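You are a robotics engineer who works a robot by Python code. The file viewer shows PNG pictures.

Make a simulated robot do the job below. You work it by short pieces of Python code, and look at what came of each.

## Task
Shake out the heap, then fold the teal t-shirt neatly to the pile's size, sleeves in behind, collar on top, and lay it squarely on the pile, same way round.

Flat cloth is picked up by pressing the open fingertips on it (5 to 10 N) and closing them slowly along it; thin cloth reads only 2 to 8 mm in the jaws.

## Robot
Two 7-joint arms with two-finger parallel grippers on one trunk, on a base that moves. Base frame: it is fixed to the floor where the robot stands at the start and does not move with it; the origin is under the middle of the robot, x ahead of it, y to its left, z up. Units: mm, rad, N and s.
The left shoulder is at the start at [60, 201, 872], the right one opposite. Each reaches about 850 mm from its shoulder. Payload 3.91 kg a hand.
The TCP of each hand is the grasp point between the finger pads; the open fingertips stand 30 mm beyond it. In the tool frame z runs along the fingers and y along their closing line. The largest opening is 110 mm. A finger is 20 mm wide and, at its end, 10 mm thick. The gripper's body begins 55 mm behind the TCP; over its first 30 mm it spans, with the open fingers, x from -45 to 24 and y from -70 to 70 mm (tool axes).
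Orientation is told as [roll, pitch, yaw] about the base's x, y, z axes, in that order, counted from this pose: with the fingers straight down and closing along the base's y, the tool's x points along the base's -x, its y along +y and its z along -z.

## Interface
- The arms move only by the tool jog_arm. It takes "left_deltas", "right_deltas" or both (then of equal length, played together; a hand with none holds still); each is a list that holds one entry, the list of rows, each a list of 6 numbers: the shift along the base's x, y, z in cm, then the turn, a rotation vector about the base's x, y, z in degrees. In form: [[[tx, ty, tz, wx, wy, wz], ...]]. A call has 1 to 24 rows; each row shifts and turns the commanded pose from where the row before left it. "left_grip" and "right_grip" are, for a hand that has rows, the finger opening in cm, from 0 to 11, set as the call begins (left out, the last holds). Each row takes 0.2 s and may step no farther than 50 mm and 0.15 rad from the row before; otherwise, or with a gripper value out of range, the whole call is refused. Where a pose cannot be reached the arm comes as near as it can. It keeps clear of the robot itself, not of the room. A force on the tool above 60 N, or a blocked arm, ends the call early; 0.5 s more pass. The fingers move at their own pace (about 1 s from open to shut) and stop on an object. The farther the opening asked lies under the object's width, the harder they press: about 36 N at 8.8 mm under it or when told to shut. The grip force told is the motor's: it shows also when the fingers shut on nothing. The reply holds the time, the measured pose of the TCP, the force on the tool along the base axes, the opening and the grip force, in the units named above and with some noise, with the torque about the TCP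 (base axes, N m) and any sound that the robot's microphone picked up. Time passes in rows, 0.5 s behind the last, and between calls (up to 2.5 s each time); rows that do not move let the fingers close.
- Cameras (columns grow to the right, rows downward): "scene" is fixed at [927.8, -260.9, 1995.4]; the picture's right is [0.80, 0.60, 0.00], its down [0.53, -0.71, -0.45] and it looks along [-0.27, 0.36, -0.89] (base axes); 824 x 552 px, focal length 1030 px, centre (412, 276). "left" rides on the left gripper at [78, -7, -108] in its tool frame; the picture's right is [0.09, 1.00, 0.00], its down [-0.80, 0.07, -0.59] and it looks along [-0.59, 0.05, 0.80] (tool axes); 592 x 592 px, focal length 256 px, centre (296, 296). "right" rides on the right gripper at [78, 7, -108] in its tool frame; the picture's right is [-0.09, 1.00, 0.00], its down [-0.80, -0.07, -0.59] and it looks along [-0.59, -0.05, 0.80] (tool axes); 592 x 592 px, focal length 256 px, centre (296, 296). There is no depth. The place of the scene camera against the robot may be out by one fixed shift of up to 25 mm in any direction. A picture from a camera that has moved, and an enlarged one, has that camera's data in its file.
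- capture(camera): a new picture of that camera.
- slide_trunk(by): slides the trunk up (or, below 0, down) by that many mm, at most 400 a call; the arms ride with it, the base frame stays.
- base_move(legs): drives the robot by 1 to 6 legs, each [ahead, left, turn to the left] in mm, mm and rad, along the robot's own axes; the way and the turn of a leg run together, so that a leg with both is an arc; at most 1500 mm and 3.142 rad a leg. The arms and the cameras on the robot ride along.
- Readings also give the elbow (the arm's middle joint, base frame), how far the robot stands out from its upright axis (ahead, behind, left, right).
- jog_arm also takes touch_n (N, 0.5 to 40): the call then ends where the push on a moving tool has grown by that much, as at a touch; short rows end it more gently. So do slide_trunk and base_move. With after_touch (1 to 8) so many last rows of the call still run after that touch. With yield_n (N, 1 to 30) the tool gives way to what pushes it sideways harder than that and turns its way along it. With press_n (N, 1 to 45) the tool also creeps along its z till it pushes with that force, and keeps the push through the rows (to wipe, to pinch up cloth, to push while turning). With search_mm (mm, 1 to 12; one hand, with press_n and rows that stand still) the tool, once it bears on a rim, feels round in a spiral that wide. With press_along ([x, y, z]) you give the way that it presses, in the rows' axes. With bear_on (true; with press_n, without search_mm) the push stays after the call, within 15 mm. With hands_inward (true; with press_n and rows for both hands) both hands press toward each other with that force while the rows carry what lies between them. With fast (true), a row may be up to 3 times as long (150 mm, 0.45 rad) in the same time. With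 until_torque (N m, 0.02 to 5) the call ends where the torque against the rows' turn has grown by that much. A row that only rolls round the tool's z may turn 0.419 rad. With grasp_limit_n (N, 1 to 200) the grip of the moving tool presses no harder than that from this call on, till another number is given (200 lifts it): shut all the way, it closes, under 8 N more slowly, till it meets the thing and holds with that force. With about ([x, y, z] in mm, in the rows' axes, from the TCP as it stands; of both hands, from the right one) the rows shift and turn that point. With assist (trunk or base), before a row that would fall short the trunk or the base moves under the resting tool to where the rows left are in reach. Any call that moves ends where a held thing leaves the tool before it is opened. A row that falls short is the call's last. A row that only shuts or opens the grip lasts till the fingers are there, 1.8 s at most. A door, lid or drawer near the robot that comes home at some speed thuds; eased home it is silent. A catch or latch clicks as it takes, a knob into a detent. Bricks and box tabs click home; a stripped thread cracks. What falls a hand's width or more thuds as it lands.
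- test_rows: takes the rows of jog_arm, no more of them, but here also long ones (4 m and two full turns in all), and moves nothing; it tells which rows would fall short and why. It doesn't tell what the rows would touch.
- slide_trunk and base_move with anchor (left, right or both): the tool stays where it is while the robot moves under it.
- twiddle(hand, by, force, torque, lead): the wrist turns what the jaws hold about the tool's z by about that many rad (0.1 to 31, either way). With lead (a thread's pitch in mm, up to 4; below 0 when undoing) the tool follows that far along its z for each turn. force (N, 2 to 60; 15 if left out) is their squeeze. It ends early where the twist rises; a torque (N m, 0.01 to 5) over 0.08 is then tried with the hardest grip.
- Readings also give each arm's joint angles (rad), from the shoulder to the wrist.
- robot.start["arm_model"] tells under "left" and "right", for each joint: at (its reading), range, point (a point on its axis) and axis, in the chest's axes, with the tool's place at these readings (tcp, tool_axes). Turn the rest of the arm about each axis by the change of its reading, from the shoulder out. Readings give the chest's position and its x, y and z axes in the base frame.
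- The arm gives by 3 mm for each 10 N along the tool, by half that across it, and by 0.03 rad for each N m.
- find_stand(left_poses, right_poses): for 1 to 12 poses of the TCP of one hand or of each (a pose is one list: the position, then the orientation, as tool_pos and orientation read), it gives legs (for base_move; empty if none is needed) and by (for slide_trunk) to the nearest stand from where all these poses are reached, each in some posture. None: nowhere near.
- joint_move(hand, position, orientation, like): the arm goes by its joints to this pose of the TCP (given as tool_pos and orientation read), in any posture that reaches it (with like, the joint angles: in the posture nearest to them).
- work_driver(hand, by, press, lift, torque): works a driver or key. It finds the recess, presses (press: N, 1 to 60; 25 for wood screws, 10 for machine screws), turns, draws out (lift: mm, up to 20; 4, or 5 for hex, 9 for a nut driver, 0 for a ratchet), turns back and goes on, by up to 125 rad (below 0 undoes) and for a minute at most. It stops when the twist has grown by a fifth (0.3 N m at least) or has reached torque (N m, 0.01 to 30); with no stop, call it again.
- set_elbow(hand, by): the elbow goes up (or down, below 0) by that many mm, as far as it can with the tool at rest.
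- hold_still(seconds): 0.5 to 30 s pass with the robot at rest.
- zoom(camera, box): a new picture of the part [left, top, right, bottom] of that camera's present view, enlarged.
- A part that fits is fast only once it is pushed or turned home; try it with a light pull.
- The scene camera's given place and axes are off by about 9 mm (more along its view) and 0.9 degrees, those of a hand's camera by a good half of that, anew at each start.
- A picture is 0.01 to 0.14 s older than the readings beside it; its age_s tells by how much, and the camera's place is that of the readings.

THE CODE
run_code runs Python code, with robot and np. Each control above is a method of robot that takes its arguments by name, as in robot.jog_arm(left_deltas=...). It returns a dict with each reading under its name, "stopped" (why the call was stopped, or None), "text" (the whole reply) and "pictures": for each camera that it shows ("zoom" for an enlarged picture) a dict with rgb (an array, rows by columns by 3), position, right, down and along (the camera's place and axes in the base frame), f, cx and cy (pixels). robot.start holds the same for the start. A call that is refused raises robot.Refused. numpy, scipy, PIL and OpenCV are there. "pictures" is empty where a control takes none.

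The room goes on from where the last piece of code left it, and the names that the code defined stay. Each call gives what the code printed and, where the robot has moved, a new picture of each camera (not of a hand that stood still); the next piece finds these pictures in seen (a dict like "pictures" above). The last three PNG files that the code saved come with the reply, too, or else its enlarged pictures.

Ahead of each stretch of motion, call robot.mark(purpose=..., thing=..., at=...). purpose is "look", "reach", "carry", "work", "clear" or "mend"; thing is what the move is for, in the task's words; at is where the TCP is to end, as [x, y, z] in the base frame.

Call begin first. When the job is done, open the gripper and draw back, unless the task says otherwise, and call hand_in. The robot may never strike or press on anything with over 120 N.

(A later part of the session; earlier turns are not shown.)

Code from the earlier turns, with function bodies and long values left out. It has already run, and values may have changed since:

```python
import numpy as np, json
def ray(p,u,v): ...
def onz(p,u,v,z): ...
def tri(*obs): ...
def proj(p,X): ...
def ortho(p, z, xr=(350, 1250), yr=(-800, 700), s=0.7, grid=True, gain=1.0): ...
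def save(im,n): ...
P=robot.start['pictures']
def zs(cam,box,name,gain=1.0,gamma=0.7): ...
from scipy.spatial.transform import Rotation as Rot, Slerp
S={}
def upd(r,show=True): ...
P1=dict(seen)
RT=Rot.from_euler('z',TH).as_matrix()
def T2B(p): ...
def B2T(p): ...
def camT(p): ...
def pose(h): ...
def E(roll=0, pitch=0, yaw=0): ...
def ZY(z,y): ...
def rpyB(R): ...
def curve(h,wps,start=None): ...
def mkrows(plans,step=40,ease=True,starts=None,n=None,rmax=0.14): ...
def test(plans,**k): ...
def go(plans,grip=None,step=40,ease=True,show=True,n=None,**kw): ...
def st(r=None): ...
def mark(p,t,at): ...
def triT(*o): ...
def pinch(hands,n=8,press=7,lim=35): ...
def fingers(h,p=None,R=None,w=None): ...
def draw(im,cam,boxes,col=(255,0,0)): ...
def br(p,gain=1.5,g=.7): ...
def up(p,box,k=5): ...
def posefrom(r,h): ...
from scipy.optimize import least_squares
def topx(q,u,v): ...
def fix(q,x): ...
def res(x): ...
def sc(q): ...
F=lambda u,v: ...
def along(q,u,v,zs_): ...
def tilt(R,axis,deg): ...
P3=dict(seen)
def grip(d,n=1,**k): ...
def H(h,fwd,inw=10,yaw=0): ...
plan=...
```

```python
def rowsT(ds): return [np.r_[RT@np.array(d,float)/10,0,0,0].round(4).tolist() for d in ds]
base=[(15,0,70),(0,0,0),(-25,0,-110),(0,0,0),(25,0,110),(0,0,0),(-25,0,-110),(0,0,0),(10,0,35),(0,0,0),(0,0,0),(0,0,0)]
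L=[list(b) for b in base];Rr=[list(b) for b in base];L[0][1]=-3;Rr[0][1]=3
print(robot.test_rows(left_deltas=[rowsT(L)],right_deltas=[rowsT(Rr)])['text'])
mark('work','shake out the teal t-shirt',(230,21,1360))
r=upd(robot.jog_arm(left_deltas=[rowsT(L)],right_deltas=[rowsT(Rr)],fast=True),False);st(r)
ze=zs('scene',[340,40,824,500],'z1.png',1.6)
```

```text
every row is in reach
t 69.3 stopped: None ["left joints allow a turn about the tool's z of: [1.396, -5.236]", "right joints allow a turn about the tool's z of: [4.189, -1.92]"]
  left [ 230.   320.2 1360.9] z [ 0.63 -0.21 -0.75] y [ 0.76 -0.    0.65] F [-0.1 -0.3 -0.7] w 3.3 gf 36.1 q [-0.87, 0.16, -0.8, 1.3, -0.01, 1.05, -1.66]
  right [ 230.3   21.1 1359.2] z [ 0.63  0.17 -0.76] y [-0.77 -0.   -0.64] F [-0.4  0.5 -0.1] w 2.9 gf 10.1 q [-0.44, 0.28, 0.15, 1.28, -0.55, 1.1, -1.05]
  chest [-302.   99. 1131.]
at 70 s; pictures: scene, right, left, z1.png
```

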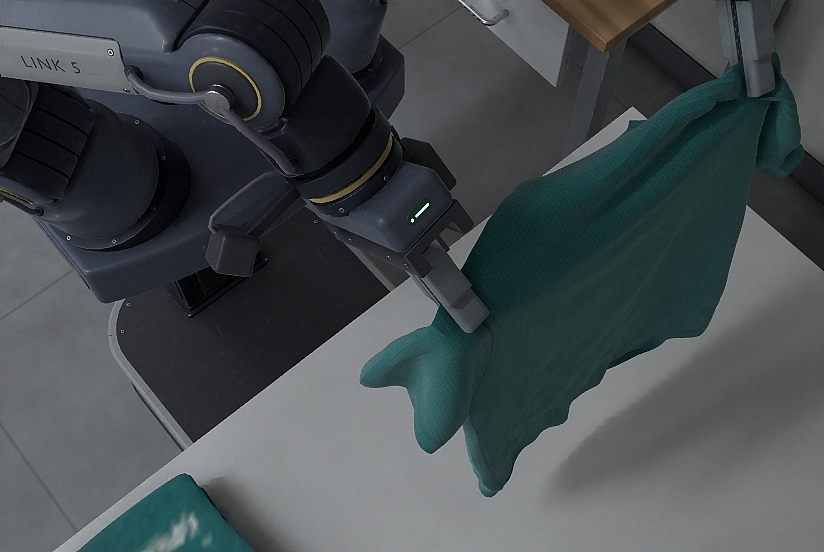

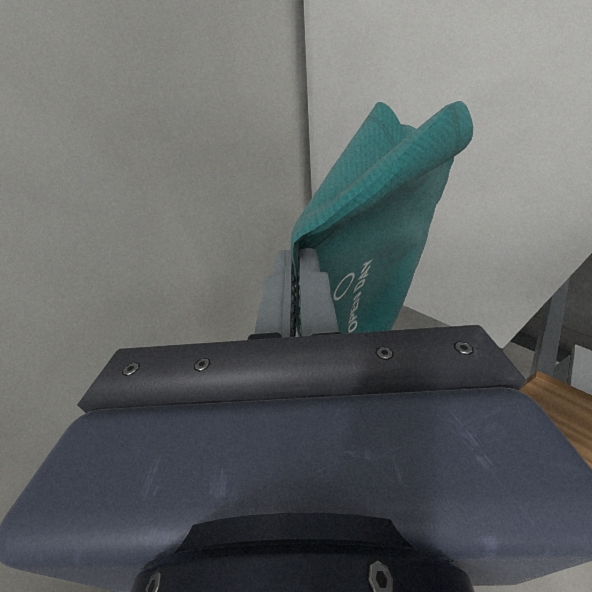

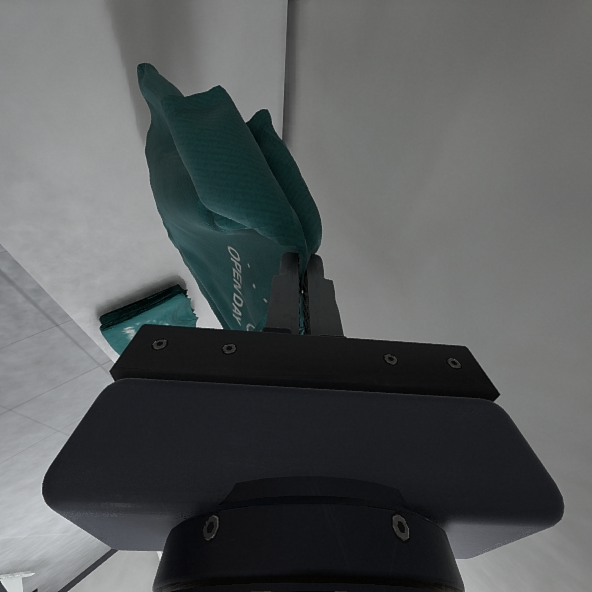

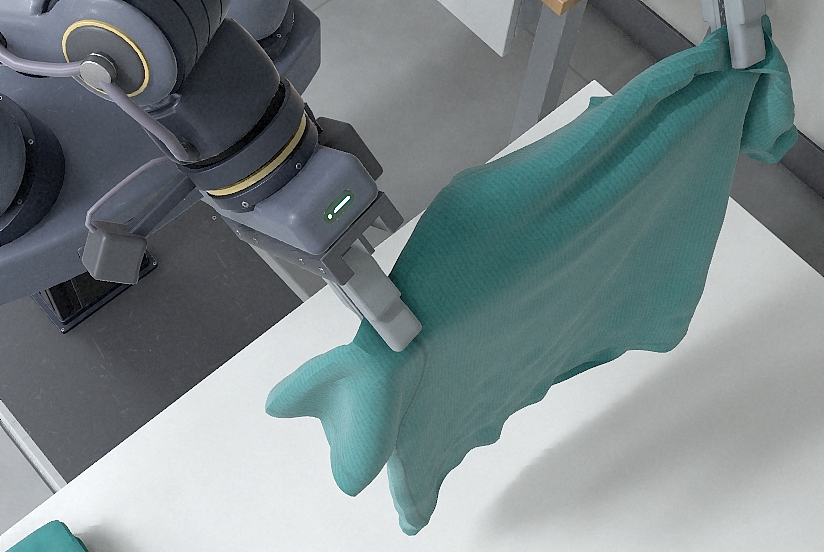

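```python
print('left hem corner',triT((seen['left'],143,65),(sc(seen['scene']),703,334)))
print('right hem corner',along(sc(seen['scene']),490,495,(880,900,920)))
VC=172;HW=150
def both(u,z,fwd,inw=10,hw=HW,vc=VC): return ((u,vc+hw,z),H('left',fwd,inw+2)),((u,vc-hw,z),H('right',fwd,inw))
def plan2(seq):
    a=[both(*s) for s in seq]; return {'left':[x[0] for x in a],'right':[x[1] for x in a]}
planF=plan2([(400,1345,52),(520,1290,62)])
test(planF)
planL=plan2([(400,1345,52),(520,1290,62),(470,1200,60),(360,1080,58),(220,950,58),(110,870,58),(40,840,58)])
test(planL)
```

```text
left hem corner (array([308.6, 346. , 927.7]), array([3.2, 3.2]))
right hem corner [[283.0, 58.0, 880.0], [286.0, 54.0, 900.0], [288.0, 49.0, 920.0]]
8 rows; every row is in reach
26 rows; left hand would fall short: row 13 (row 13: the arm would meet the robot's body; short by 37.0 mm and 0.0 rad; the last pose is in reach with the trunk moved by -300.0 mm; with assist the robot looks for a place from which the rows are in reach)
right hand would fall short: row 13 (row 13: the arm would meet the robot's body; short by 55.0 mm and 0.0 rad; the last pose is in reach with the trunk moved by -100.0 mm; with assist the robot looks for a place from which the rows are in reach)
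at 71 s; pictures: scene
```

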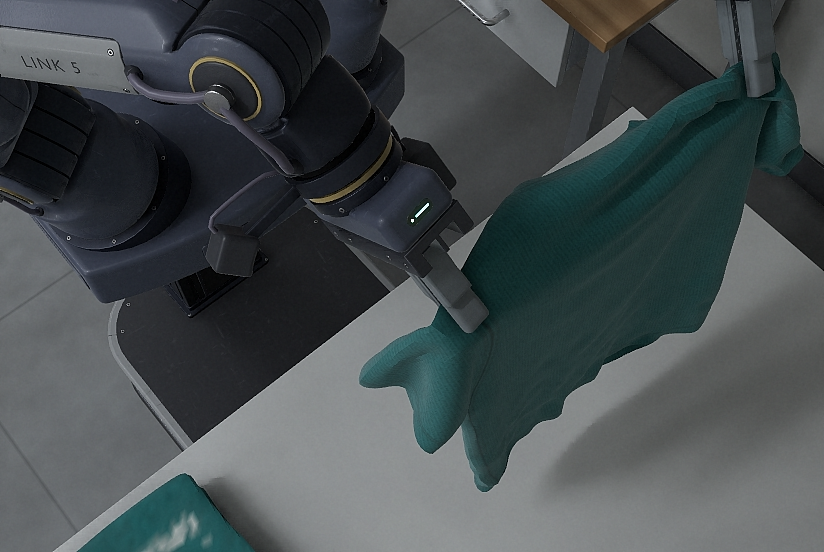

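```python
planF=plan2([(400,1345,54),(535,1275,66)])
seqL=[(505,1228,64),(420,1180,60),(320,1100,56),(215,1000,50),(125,910,42),(84,872,36),(76,846,34)]
test(plan2([(400,1345,54),(535,1275,66)]+seqL))
```

```text
26 rows; every row is in reach
at 71 s; pictures: scene
```

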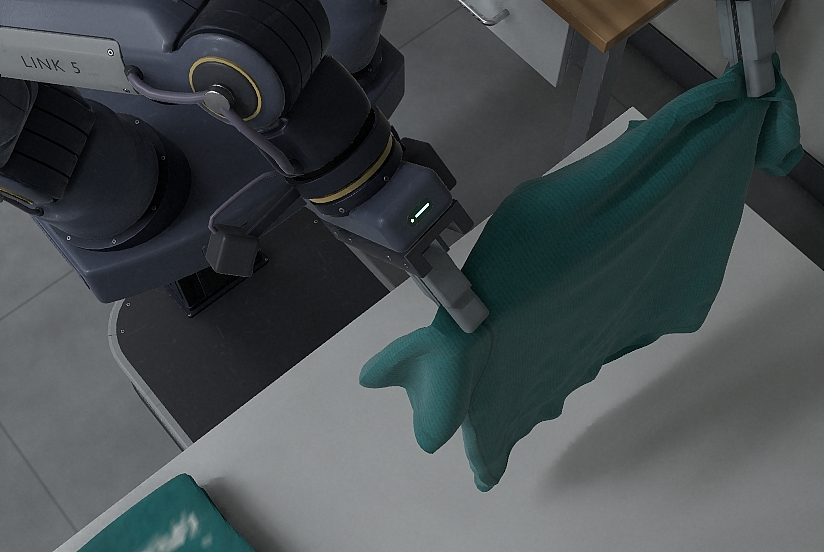

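```python
mark('work','lay the teal t-shirt flat, face down',(76,22,846))
pl=plan2([(400,1345,54),(535,1275,66)]+seqL[:5])
print(len(mkrows(pl,step=42)['left']))
r=go(pl,step=42)
ze=zs('scene',[300,150,824,552],'z1.png',1.6)
```

```text
24
t 77.1 stopped: None ["left joints allow a turn about the tool's z of: [2.269, -6.283]", "right joints allow a turn about the tool's z of: [6.283, -1.745]"]
  left [124.9 321.6 909.9] z [ 0.65 -0.2  -0.73] y [0.74 0.   0.67] F [-0.1 -0.2 -0.9] w 3.1 gf 36.1 q [0.83, 0.77, 0.56, 2.35, 0.15, -0.57, -2.48]
  right [124.8  20.9 909.6] z [ 0.66  0.17 -0.74] y [-0.75 -0.   -0.67] F [-0.2  0.8  0.1] w 2.9 gf 10.1 q [-0.96, 1.14, -0.77, 2.33, -0.2, -0.73, -0.82]
  chest [-302.  100. 1131.]
at 77 s; pictures: scene, right, left, z1.png
```

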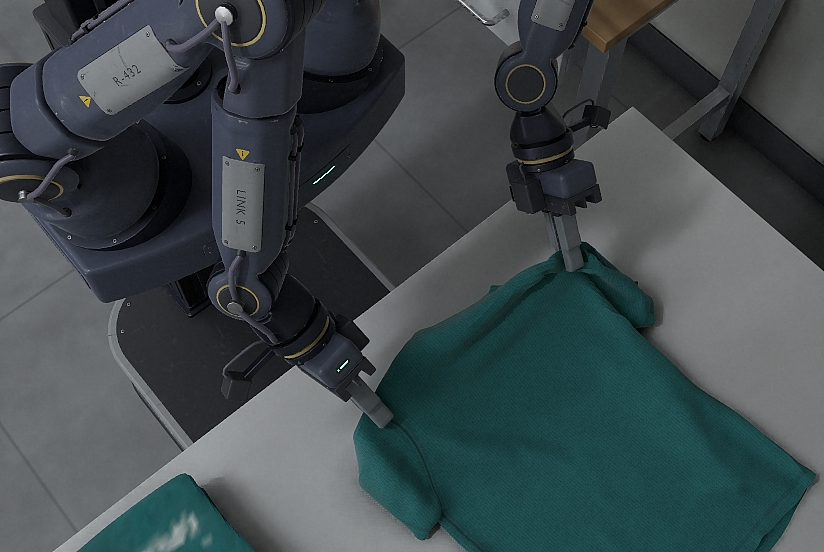

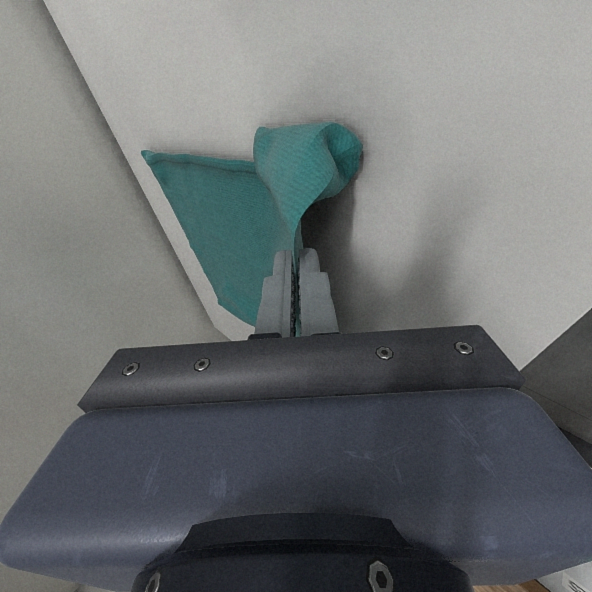

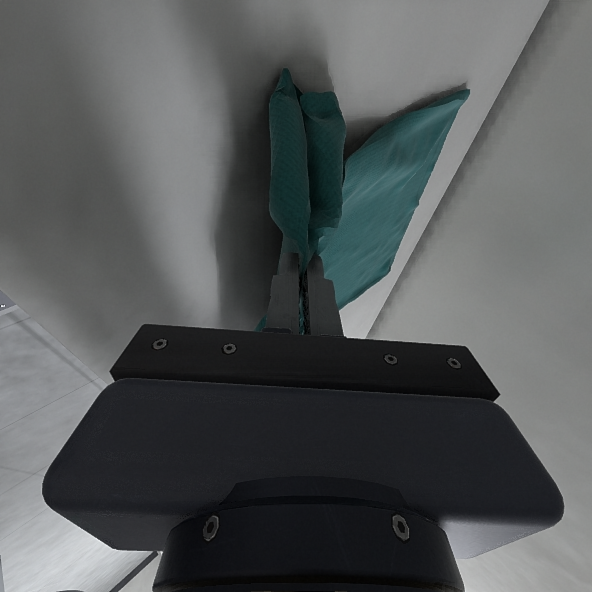

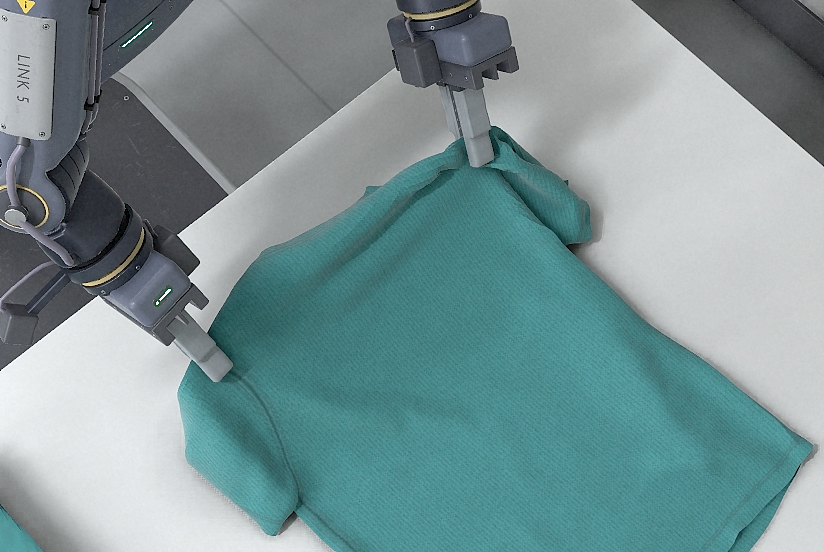

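```python
zf=zs('scene',[370,230,670,430],'z1.png',1.8)
print('left collar tip',along(sc(ze),368,187,(920,900,880,860,840)))
print('right shoulder top',along(sc(ze),262,252,(920,900,880,860)))
print('hem L',along(sc(ze),815,447,(806,)),along(seen['left'],469,90,(806,)),'hem R',along(seen['right'],142,151,(806,)))
print('left sleeve',along(seen['left'],286,68,(806,)),'right sleeve',along(seen['right'],258,128,(806,)),along(seen['right'],360,150,(806,)))
save(ortho(camT(sc(seen['scene'])),806,xr=(-50,650),yr=(-200,600),s=1,gain=1.6),'o1.png')
```

```text
left collar tip [[114.0, 214.0, 920.0], [107.0, 221.0, 900.0], [101.0, 229.0, 880.0], [95.0, 237.0, 860.0], [89.0, 244.0, 840.0]]
right shoulder top [[100.0, 109.0, 920.0], [94.0, 114.0, 900.0], [88.0, 120.0, 880.0], [81.0, 126.0, 860.0]]
hem L [[504.0, 378.0, 806.0]] [[502.0, 371.0, 806.0]] hem R [[533.0, 38.0, 806.0]]
left sleeve [[197.0, 394.0, 806.0]] right sleeve [[252.0, -18.0, 806.0]] [[153.0, -14.0, 806.0]]
at 77 s; pictures: z1.png, o1.png
```

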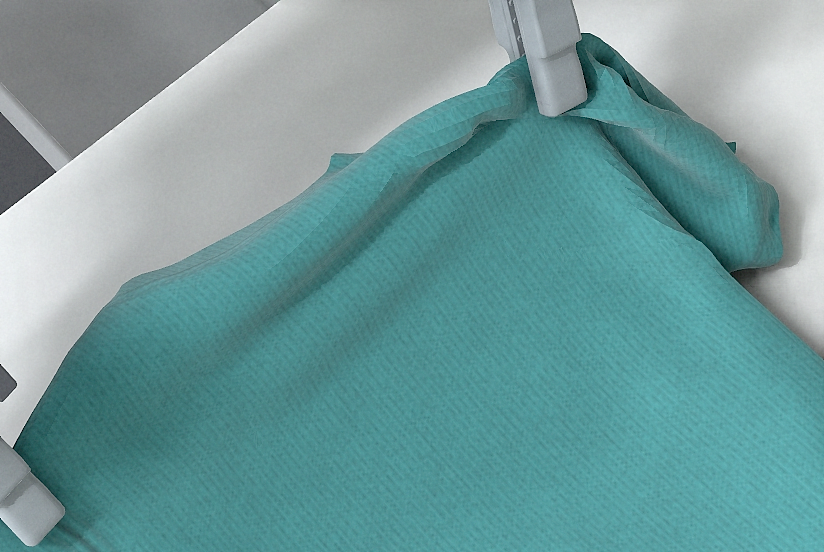

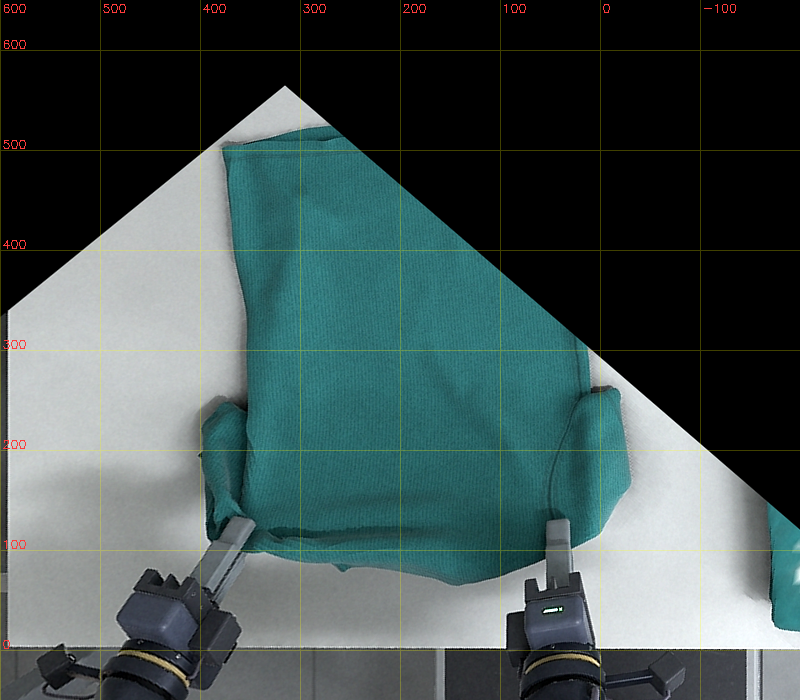

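```python
pl={'left':[((104,322,886),H('left',40,6)),((97,322,846),H('left',36,2))],
    'right':[((101,21,886),H('right',40,4)),((92,21,846),H('right',36,0))]}
test(pl)
r=go(pl,step=14)
zf=zs('scene',[300,200,680,500],'z1.png',1.8)
```

```text
2 rows; every row is in reach
t 79.0 stopped: None ["left joints allow a turn about the tool's z of: [1.745, -6.283]", "right joints allow a turn about the tool's z of: [6.283, -1.222]"]
  left [ 96.6 322.  846. ] z [ 0.58 -0.04 -0.81] y [ 0.81 -0.    0.58] F [-0.4 -1.7 -0.2] w 3.1 gf 36.6 q [0.68, 0.97, 0.4, 2.35, 0.29, -0.87, -2.54]
  right [ 91.9  21.3 846.3] z [ 0.59 -0.   -0.81] y [-0.81 -0.   -0.59] F [-0.3  1.8  0.2] w 2.9 gf 10.3 q [-1.06, 1.37, -0.68, 2.28, 0.05, -0.6, -0.78]
  chest [-302.  100. 1130.]
at 79 s; pictures: scene, right, left, z1.png
```

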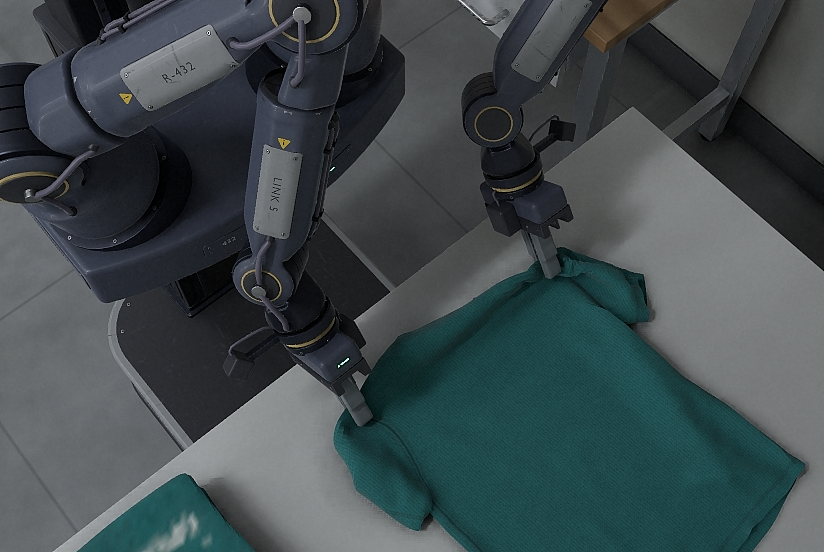

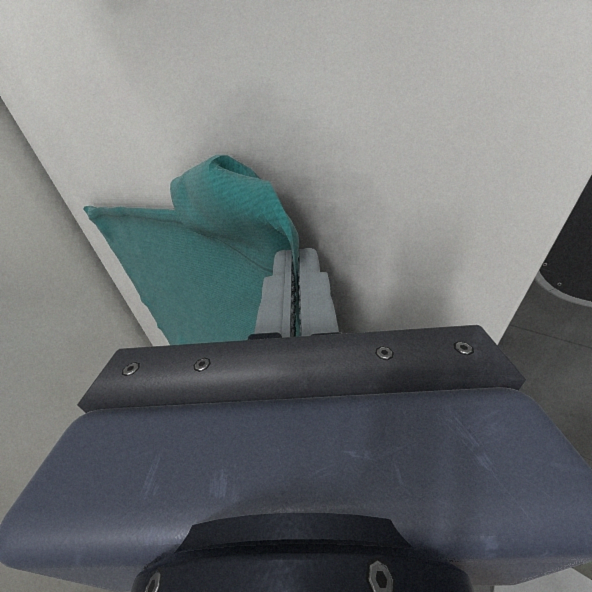

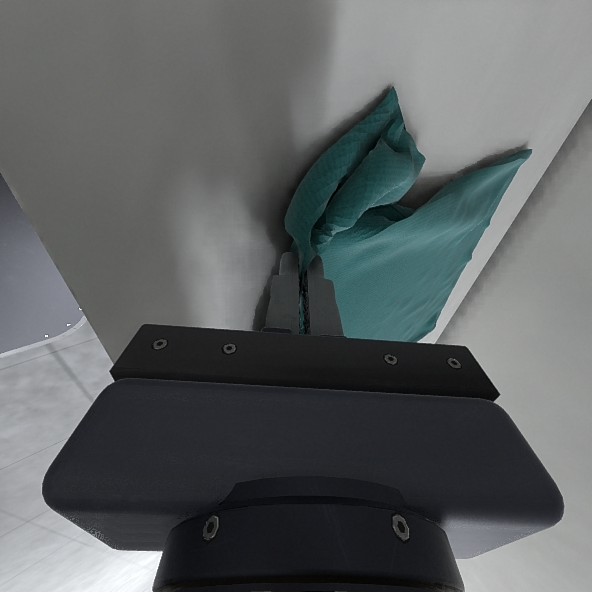

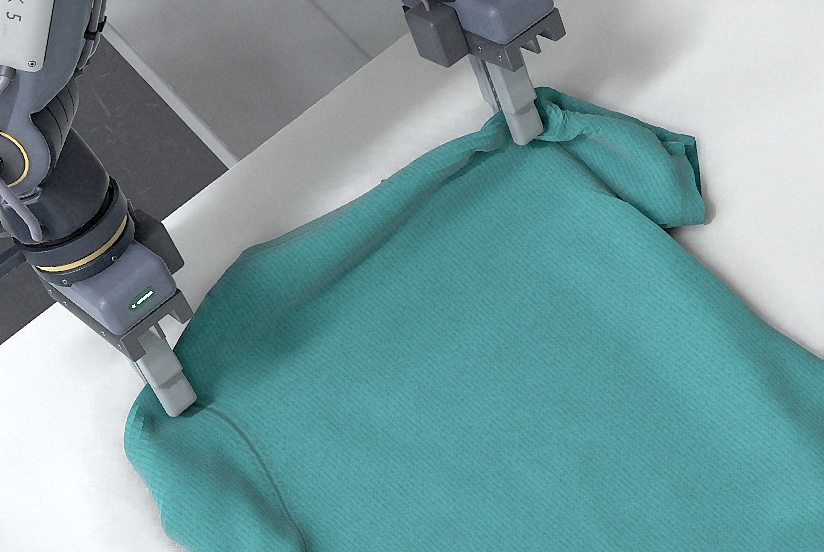

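```python
mark('clear','teal t-shirt lying flat',(110,-20,1130))
r=grip({'left':28,'right':28})
pl={'left':[((72,326,884),H('left',32,2)),((85,345,990),H('left',14,0,35)),((130,350,1130),E(0,-4,0))],
    'right':[((67,17,884),H('right',32,0)),((75,0,990),H('right',14,0,-35)),((110,-20,1130),E(0,-4,0))]}
test(pl)
r=go(pl,step=40)
P5=dict(seen)
save(ortho(camT(sc(robot.capture(camera='scene')['pictures']['scene'])),806,xr=(-50,650),yr=(-200,600),s=1,gain=1.6),'o1.png')
```

```text
t 80.7 stopped: None ["left joints allow a turn about the tool's z of: [1.745, -6.283]", "right joints allow a turn about the tool's z of: [6.283, -1.222]"]
  left [ 97.3 320.8 845.3] z [ 0.58 -0.04 -0.81] y [ 0.81 -0.    0.58] F [-0.4 -0.2 -0.4] w 28.2 gf 0.1 q [0.68, 0.97, 0.4, 2.35, 0.29, -0.87, -2.54]
  right [ 92.2  21.4 845.8] z [ 0.59 -0.   -0.81] y [-0.81 -0.   -0.59] F [-0.3  0.3  0.2] w 27.8 gf 0.1 q [-1.06, 1.37, -0.68, 2.28, 0.05, -0.6, -0.78]
  chest [-302.  100. 1130.]
16 rows; every row is in reach
t 84.9 stopped: None ["left joints allow a turn about the tool's z of: [0.698, -5.76]", "right joints allow a turn about the tool's z of: [3.84, -3.491]"]
  left [ 130.  351. 1131.] z [ 0.06  0.   -1.  ] y [0. 1. 0.] F [-0.3  0.1 -0.3] w 28.2 gf 0.0 q [0.93, 0.56, 1.4, 1.75, 2.24, -1.48, -2.51]
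  right [ 109.3  -20.2 1130.6] z [ 0.07 -0.   -1.  ] y [ 0.01  1.   -0.  ] F [-0.4  0.2  0. ] w 27.8 gf 0.0 q [-1.33, 0.62, -1.29, 1.81, 0.27, 1.11, -0.01]
  chest [-302.   99. 1131.]
at 85 s; pictures: scene, right, left, o1.png
```

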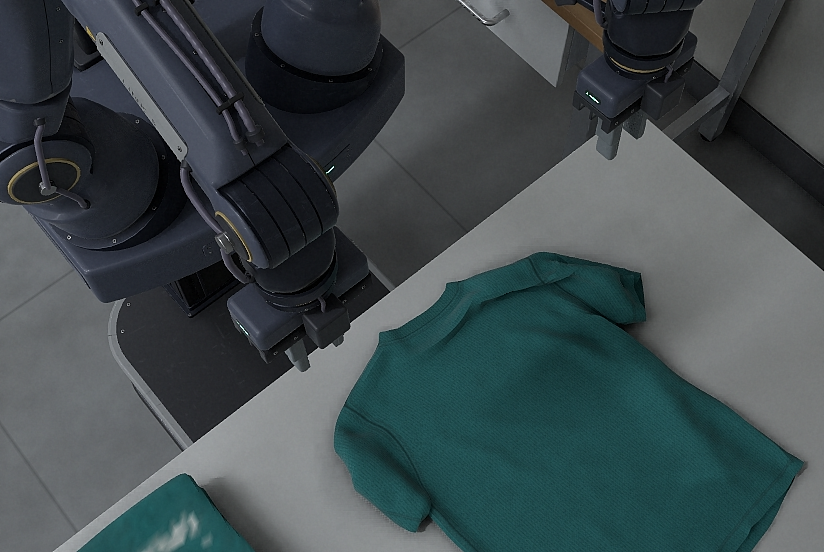

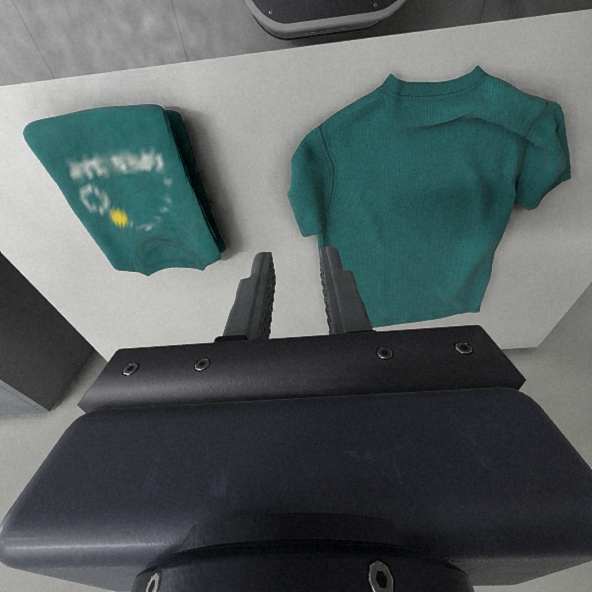

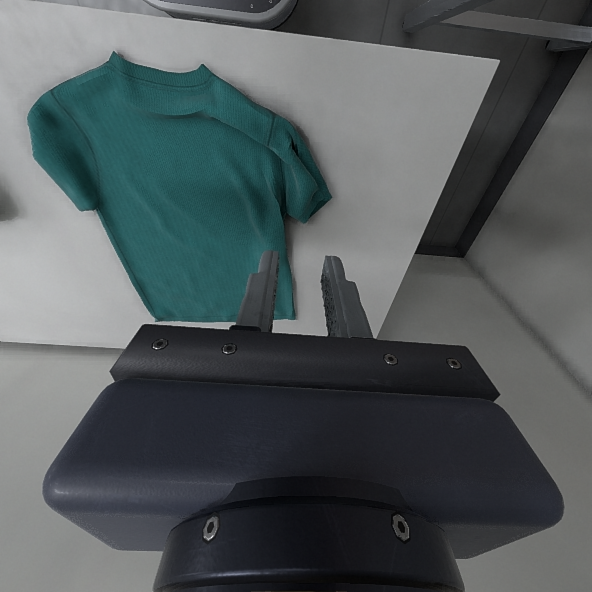

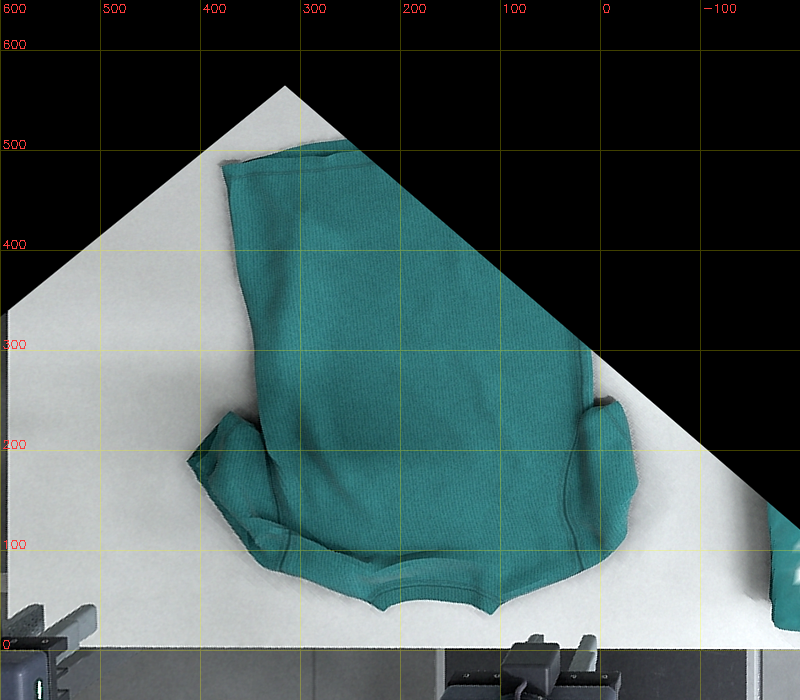

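```python
zL=robot.zoom(camera='left',box=[15,25,345,355])['pictures']['zoom']
zR=robot.zoom(camera='right',box=[275,45,585,355])['pictures']['zoom']
save(ortho(camT(zL),808,xr=(0,580),yr=(-100,480),s=1.5,gain=1.9),'o1.png')
save(ortho(camT(zR),808,xr=(0,580),yr=(-100,480),s=1.5,gain=1.6),'o2.png')
zf=zs('scene',[400,225,680,412],'z1.png',1.8)
```

```text
at 85 s; pictures: o1.png, o2.png, z1.png
```

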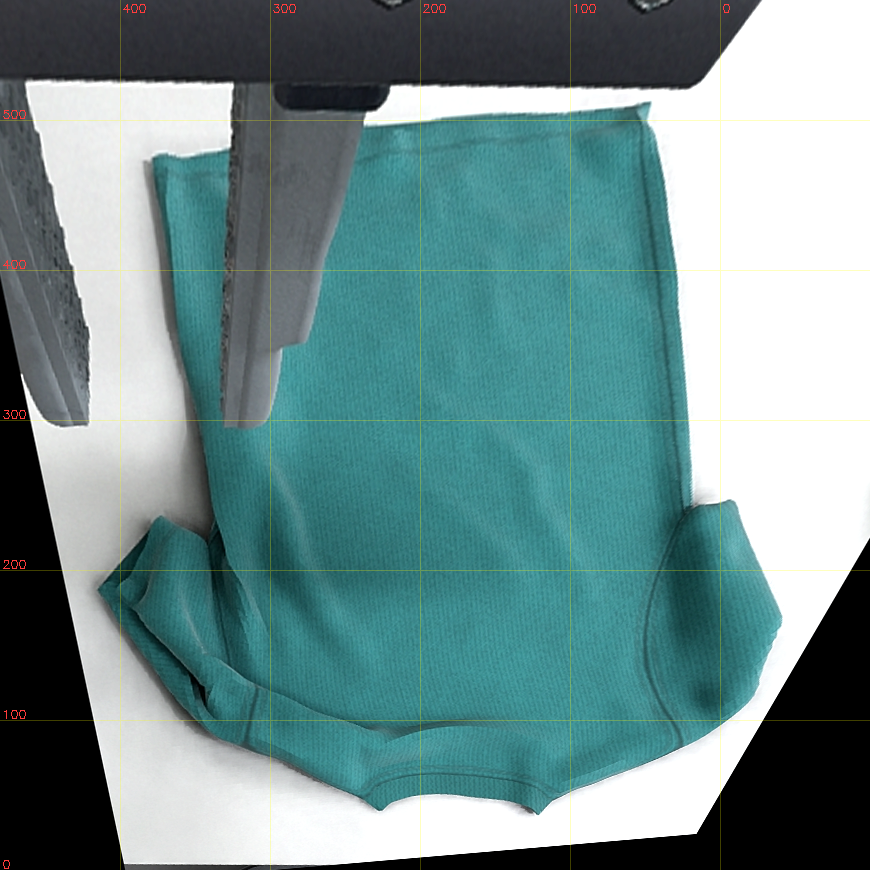

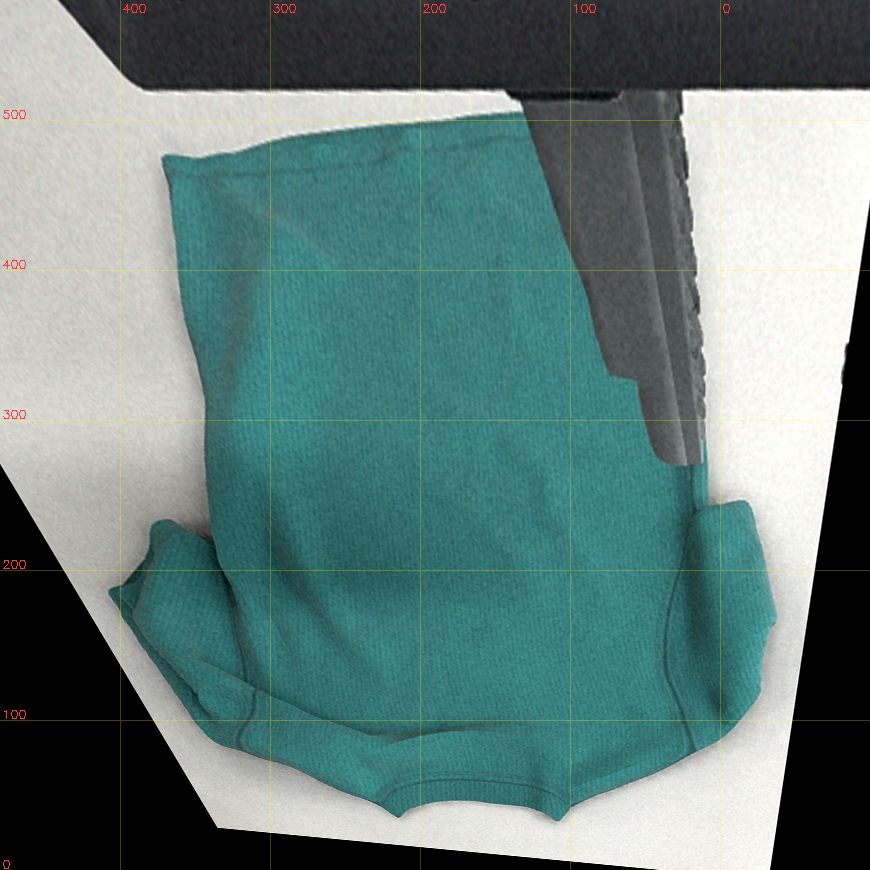

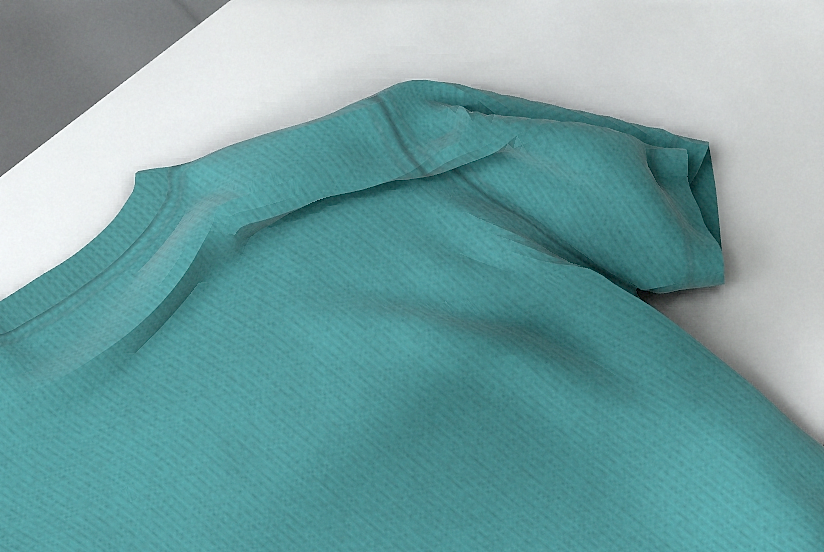

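```python
zf=zs('scene',[310,380,490,545],'z1.png',1.8)
zR2=zs('right',[275,110,375,250],'z2.png',1.6)
zL2=zs('left',[230,95,345,235],'z3.png',2.2)
```

```text
at 85 s; pictures: z1.png, z2.png, z3.png
```

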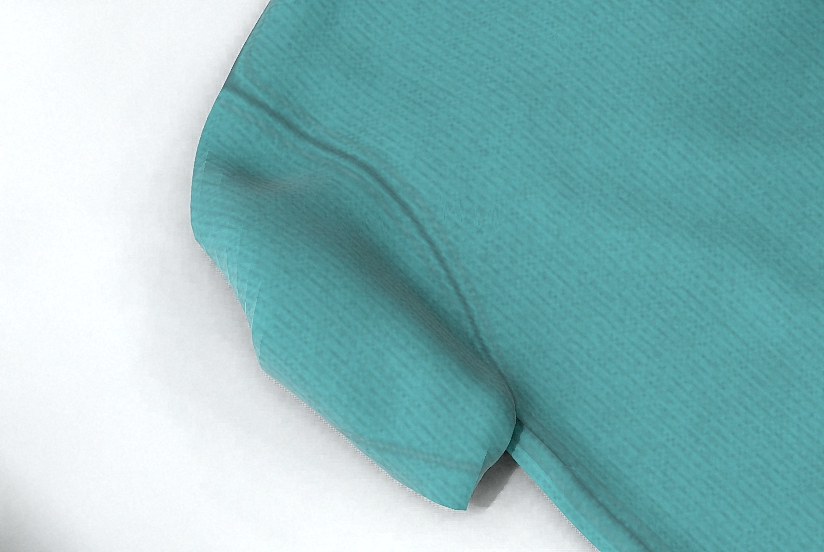

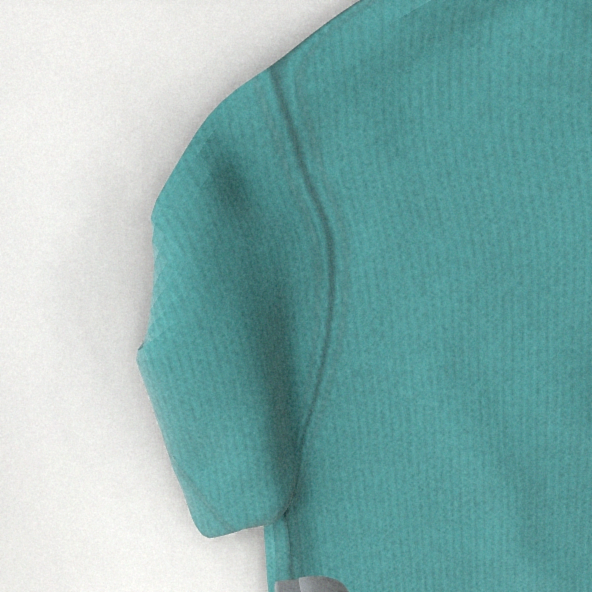

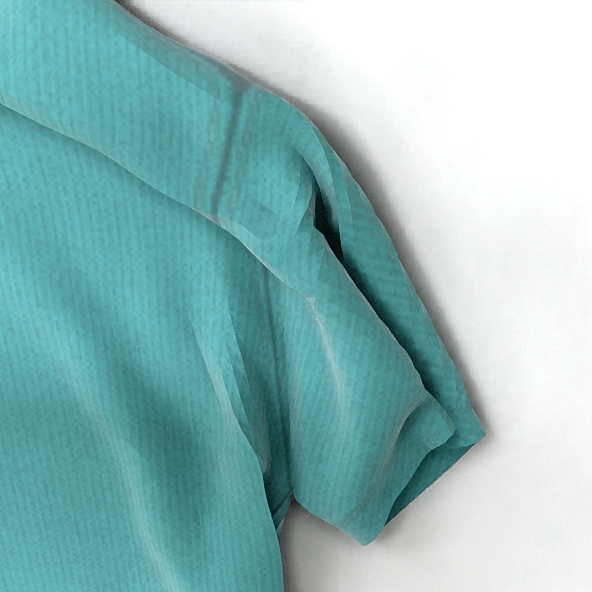

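```python
Rs=E(0,-5,-20)
test({'left':[((80,290,900),Rs),((79,285,840),Rs),((45,283,840),Rs),((60,290,920),Rs)]})
# kinematic model, for planning only
AM=robot.start['arm_model']
def fk(h,q):
    m=AM[h];R_=np.eye(3);t=np.zeros(3);pts=[]
    for i in range(7):
        p=np.array(m['point'][i]);a=np.array(m['axis'][i]);a=a/np.linalg.norm(a)
        pts.append(R_@p+t)
        Ri=Rot.from_rotvec(a*(q[i]-m['at'][i])).as_matrix()
        t=R_@(p-Ri@p)+t;R_=R_@Ri
    return R_@np.array(m['tcp'])+t,R_@np.array(m['tool_axes']).T,np.array(pts)
def chest():
    return B2T(S['chest position']),RT.T@np.array(S['chest axes']).T
def fkT(h,q,ch=None):
    c,Rc=ch or chest();p,R_,pts=fk(h,q);return c+Rc@p,Rc@R_,c+pts@Rc.T
for h in('left','right'):
    p,R_,pts=fkT(h,S[h+'_joint angles']);print(np.round(p),np.round(R_[:,2],2),np.round(R_[:,1],2),np.round(pts[[1,3,5]]))
def ik(h,p,R_,q0,ch=None,w=3):
    lo,hi=np.array(AM[h]['range']).T;q0=np.clip(q0,lo+.02,hi-.02)
    def f(q):
        a,b,_=fkT(h,q,ch);return np.r_[a-p,300*Rot.from_matrix(b@R_.T).as_rotvec(),w*(q-q0)]
    s=least_squares(f,q0,bounds=(lo+.01,hi-.01));return s.x,np.linalg.norm(s.fun[:6])
# table legs
print('leg L',triT((P['left'],358,219),(P1['left'],418,44)),B2T(onz(P['left'],356,196,0)),B2T(onz(P['right'],441,203,0)),B2T(onz(P['right'],192,172,0)),B2T(onz(P['left'],90,110,0)))
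print('desk',triT((sc(P['scene']),606,47),(P['left'],508,254)),triT((sc(P['scene']),557,85),(P['left'],487,190)))
```

```text
12 rows; every row is in reach
[ 128.  350. 1132.] [ 0.07  0.   -1.  ] [0. 1. 0.] [[-244.  301. 1131.]
 [-136.  534. 1351.]
 [ 115.  350. 1337.]]
[ 108.  -20. 1132.] [ 0.07  0.   -1.  ] [0.01 1.   0.  ] [[-243. -102. 1131.]
 [-196.  -15. 1454.]
 [  93.  -20. 1336.]]
leg L (array([-32.4, 496.7, 630.1]), array([92.9, 92.9])) [ 36.68164687 554.51953728   0.        ] [ 39.88163075 552.39603926   0.        ] [  45.47159829 -573.39924458    0.        ] [  44.60264661 -555.20135325    0.        ]
desk (array([-100.8,  649.5,  780.4]), array([5.5, 5.5])) (array([-177.4,  656.9,  608.5]), array([3.8, 3.8]))
at 85 s; pictures: scene
```

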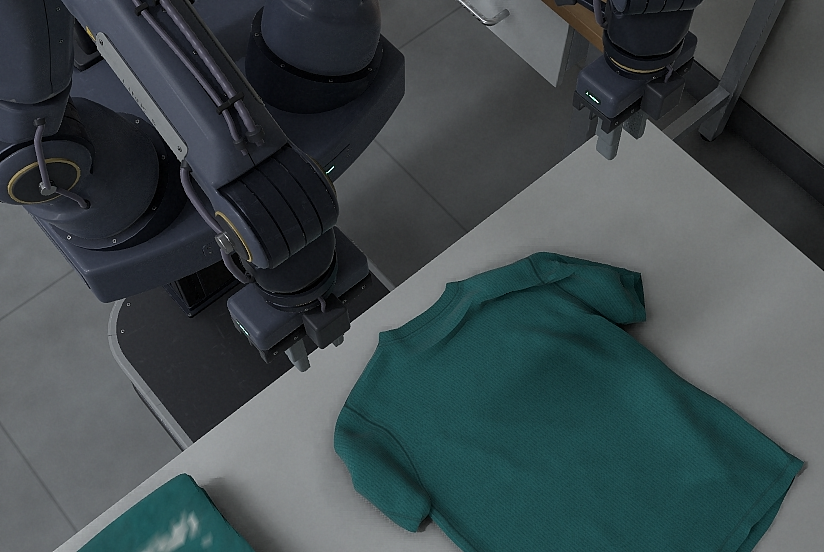

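```python
mark('work','smooth the pleat out of the teal t-shirt\'s shoulder',(46,283,836))
Rs=E(0,-3,-20)
r=go({'left':[((88,295,930),Rs),((79,286,856),Rs)]},grip={'left':50},step=42,show=False)
r=go({'left':[((79,286,828),Rs)]},step=5,ease=False,touch_n=2.5)
```

```text
t 88.5 stopped: stopped in row 6 (left hand): the force on the tool changed by as much as was asked; the commanded pose now lies on the row's line, as far along as the tool got ["left joints allow a turn about the tool's z of: [0.698, -5.585]", "stopped in row 6 (left hand): the force on the tool changed by as much as was asked; the commanded pose now lies on the row's line, as far along as the tool got"]
  left [ 79.5 285.2 833.3] z [ 0.05 -0.02 -1.  ] y [0.34 0.94 0.  ] F [-0.5  0.4  1.2] w 50.2 gf 0.1 q [0.75, 1.14, 0.83, 2.09, 1.44, -1.03, -2.22]
  right [ 109.4  -20.3 1130.3] z [ 0.07 -0.   -1.  ] y [ 0.  1. -0.] F [-0.2  0.3  0.1] w 27.8 gf 0.1 q [-1.33, 0.63, -1.29, 1.81, 0.27, 1.11, -0.01]
  chest [-302.   99. 1131.]
at 89 s; pictures: scene, left
```

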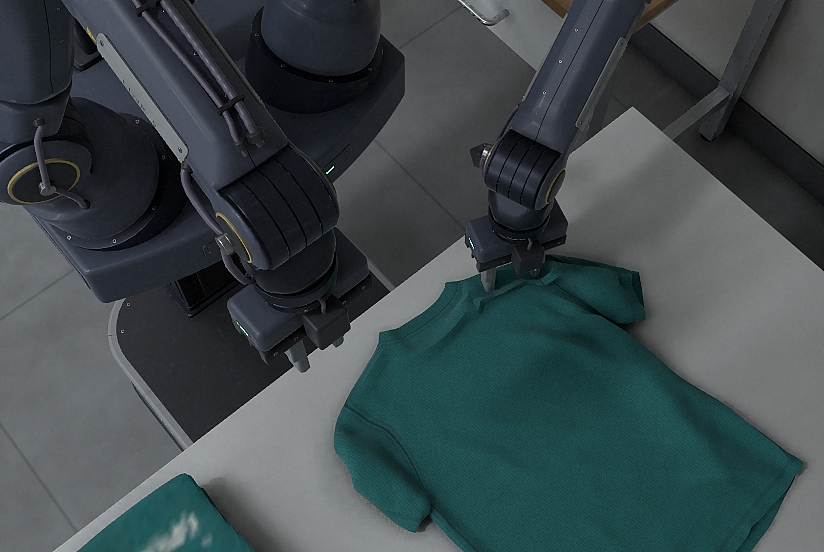

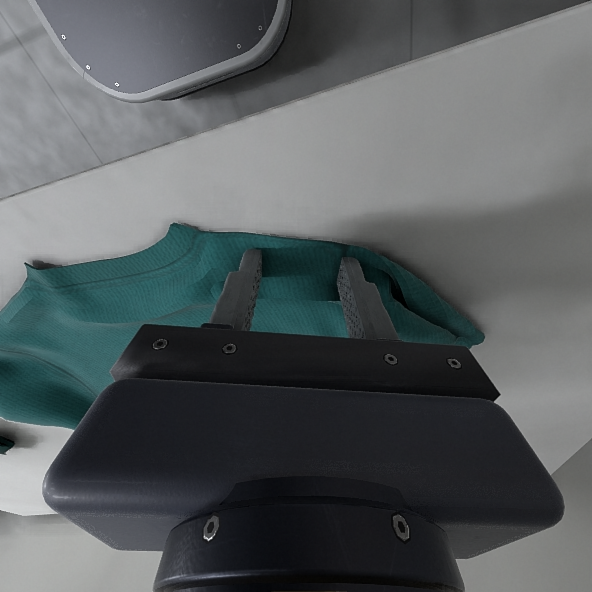

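```python
r=go({'left':[((45.5,284,833.3),pose('left')[1])]},step=7,ease=False,press_n=3)
zf=zs('scene',[360,220,680,430],'z1.png',1.8)
save(ortho(camT(sc(seen['scene'] if False else robot.capture(camera='scene')['pictures']['scene'])),805,xr=(-50,650),yr=(-200,600),s=1,gain=1.6),'o1.png')
```

```text
t 89.9 stopped: None ["left joints allow a turn about the tool's z of: [0.873, -5.585]"]
  left [ 46.1 284.1 832.8] z [ 0.05 -0.02 -1.  ] y [0.34 0.94 0.  ] F [ 1.3 -0.   5.2] w 50.2 gf 0.1 q [0.77, 1.13, 0.8, 2.21, 1.36, -1.02, -2.12]
  right [ 109.3  -20.4 1130.3] z [ 0.07 -0.   -1.  ] y [ 0.  1. -0.] F [-0.1  0.2  0.1] w 27.8 gf 0.1 q [-1.33, 0.63, -1.29, 1.81, 0.27, 1.1, -0.01]
  chest [-302.   99. 1131.]
at 90 s; pictures: scene, left, z1.png, o1.png
```

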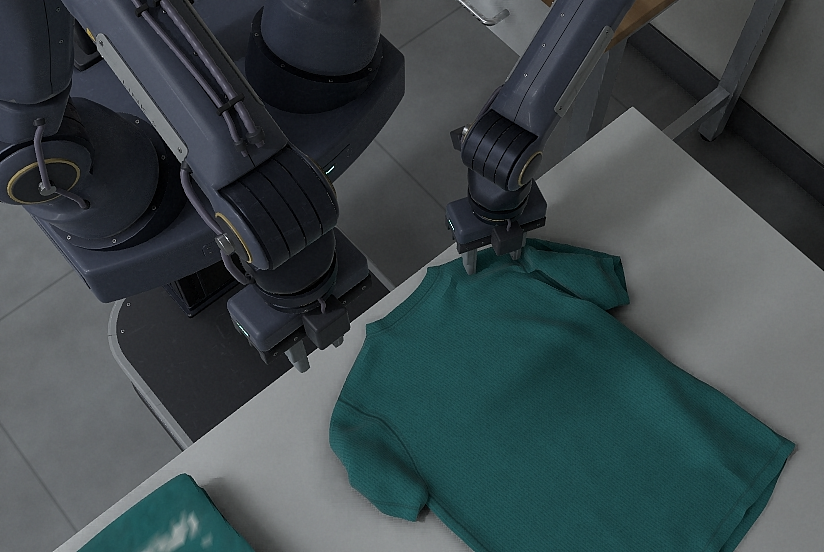

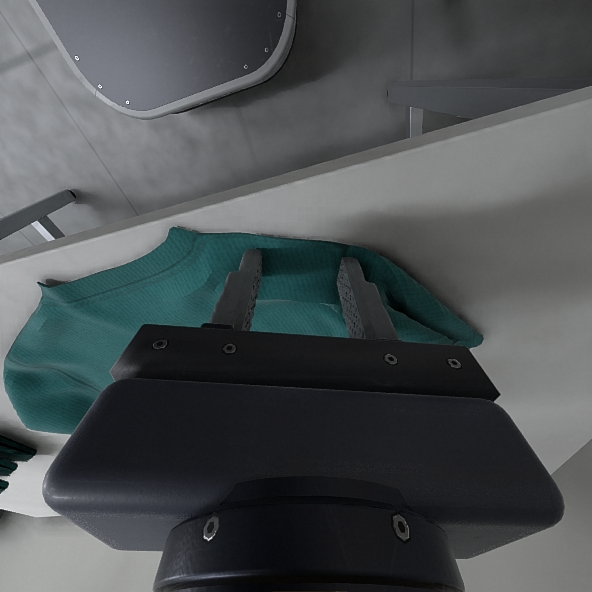

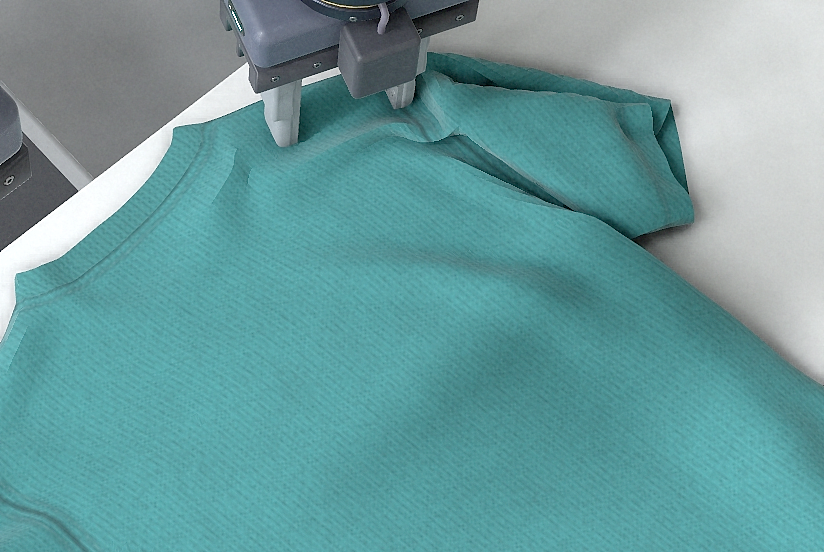

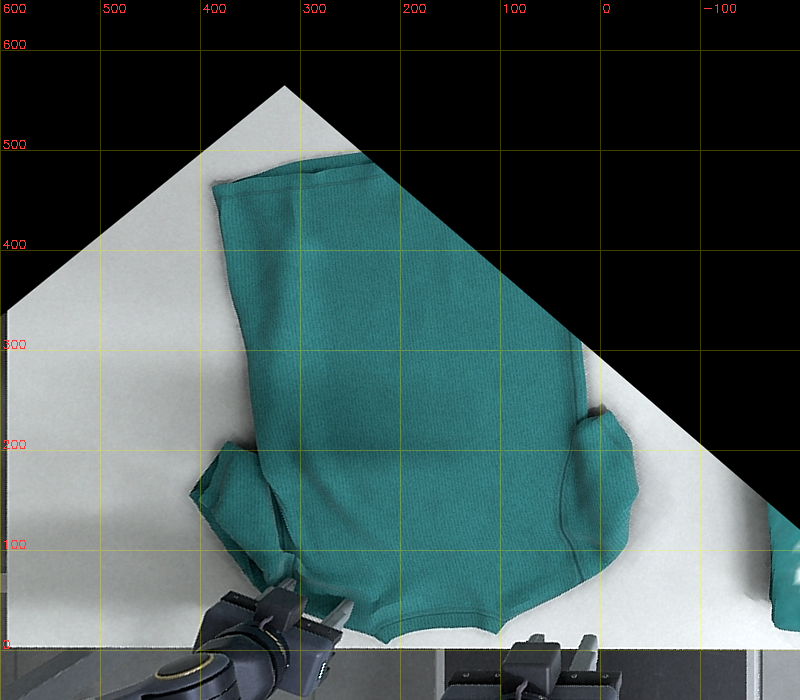

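```python
s_=sc(seen['scene'])
print('column foot',along(s_,190,318,(240,260)),along(s_,267,262,(240,260)))
print('chest lower corner',along(s_,105,302,(900,930,960)))
zq=zs('scene',[60,170,340,357],'z1.png',2.2)
print('light',triT((s_,324,175),(P3['right'],371,309)))
print('chest corner',triT((s_,105,302),(P3['right'],497,281)),triT((s_,88,272),(P3['right'],516,295)))
```

```text
column foot [[-408.0, 9.0, 240.0], [-398.0, 7.0, 260.0]] [[-408.0, 187.0, 240.0], [-398.0, 182.0, 260.0]]
chest lower corner [[-168.0, -130.0, 900.0], [-151.0, -131.0, 930.0], [-134.0, -133.0, 960.0]]
light (array([-125.3,  160.6,  920.9]), array([0.9, 0.9]))
chest corner (array([-175.9, -128.8,  883.3]), array([0.9, 0.9])) (array([-170.7, -128.2,  964.8]), array([2.9, 2.9]))
at 90 s; pictures: z1.png
```

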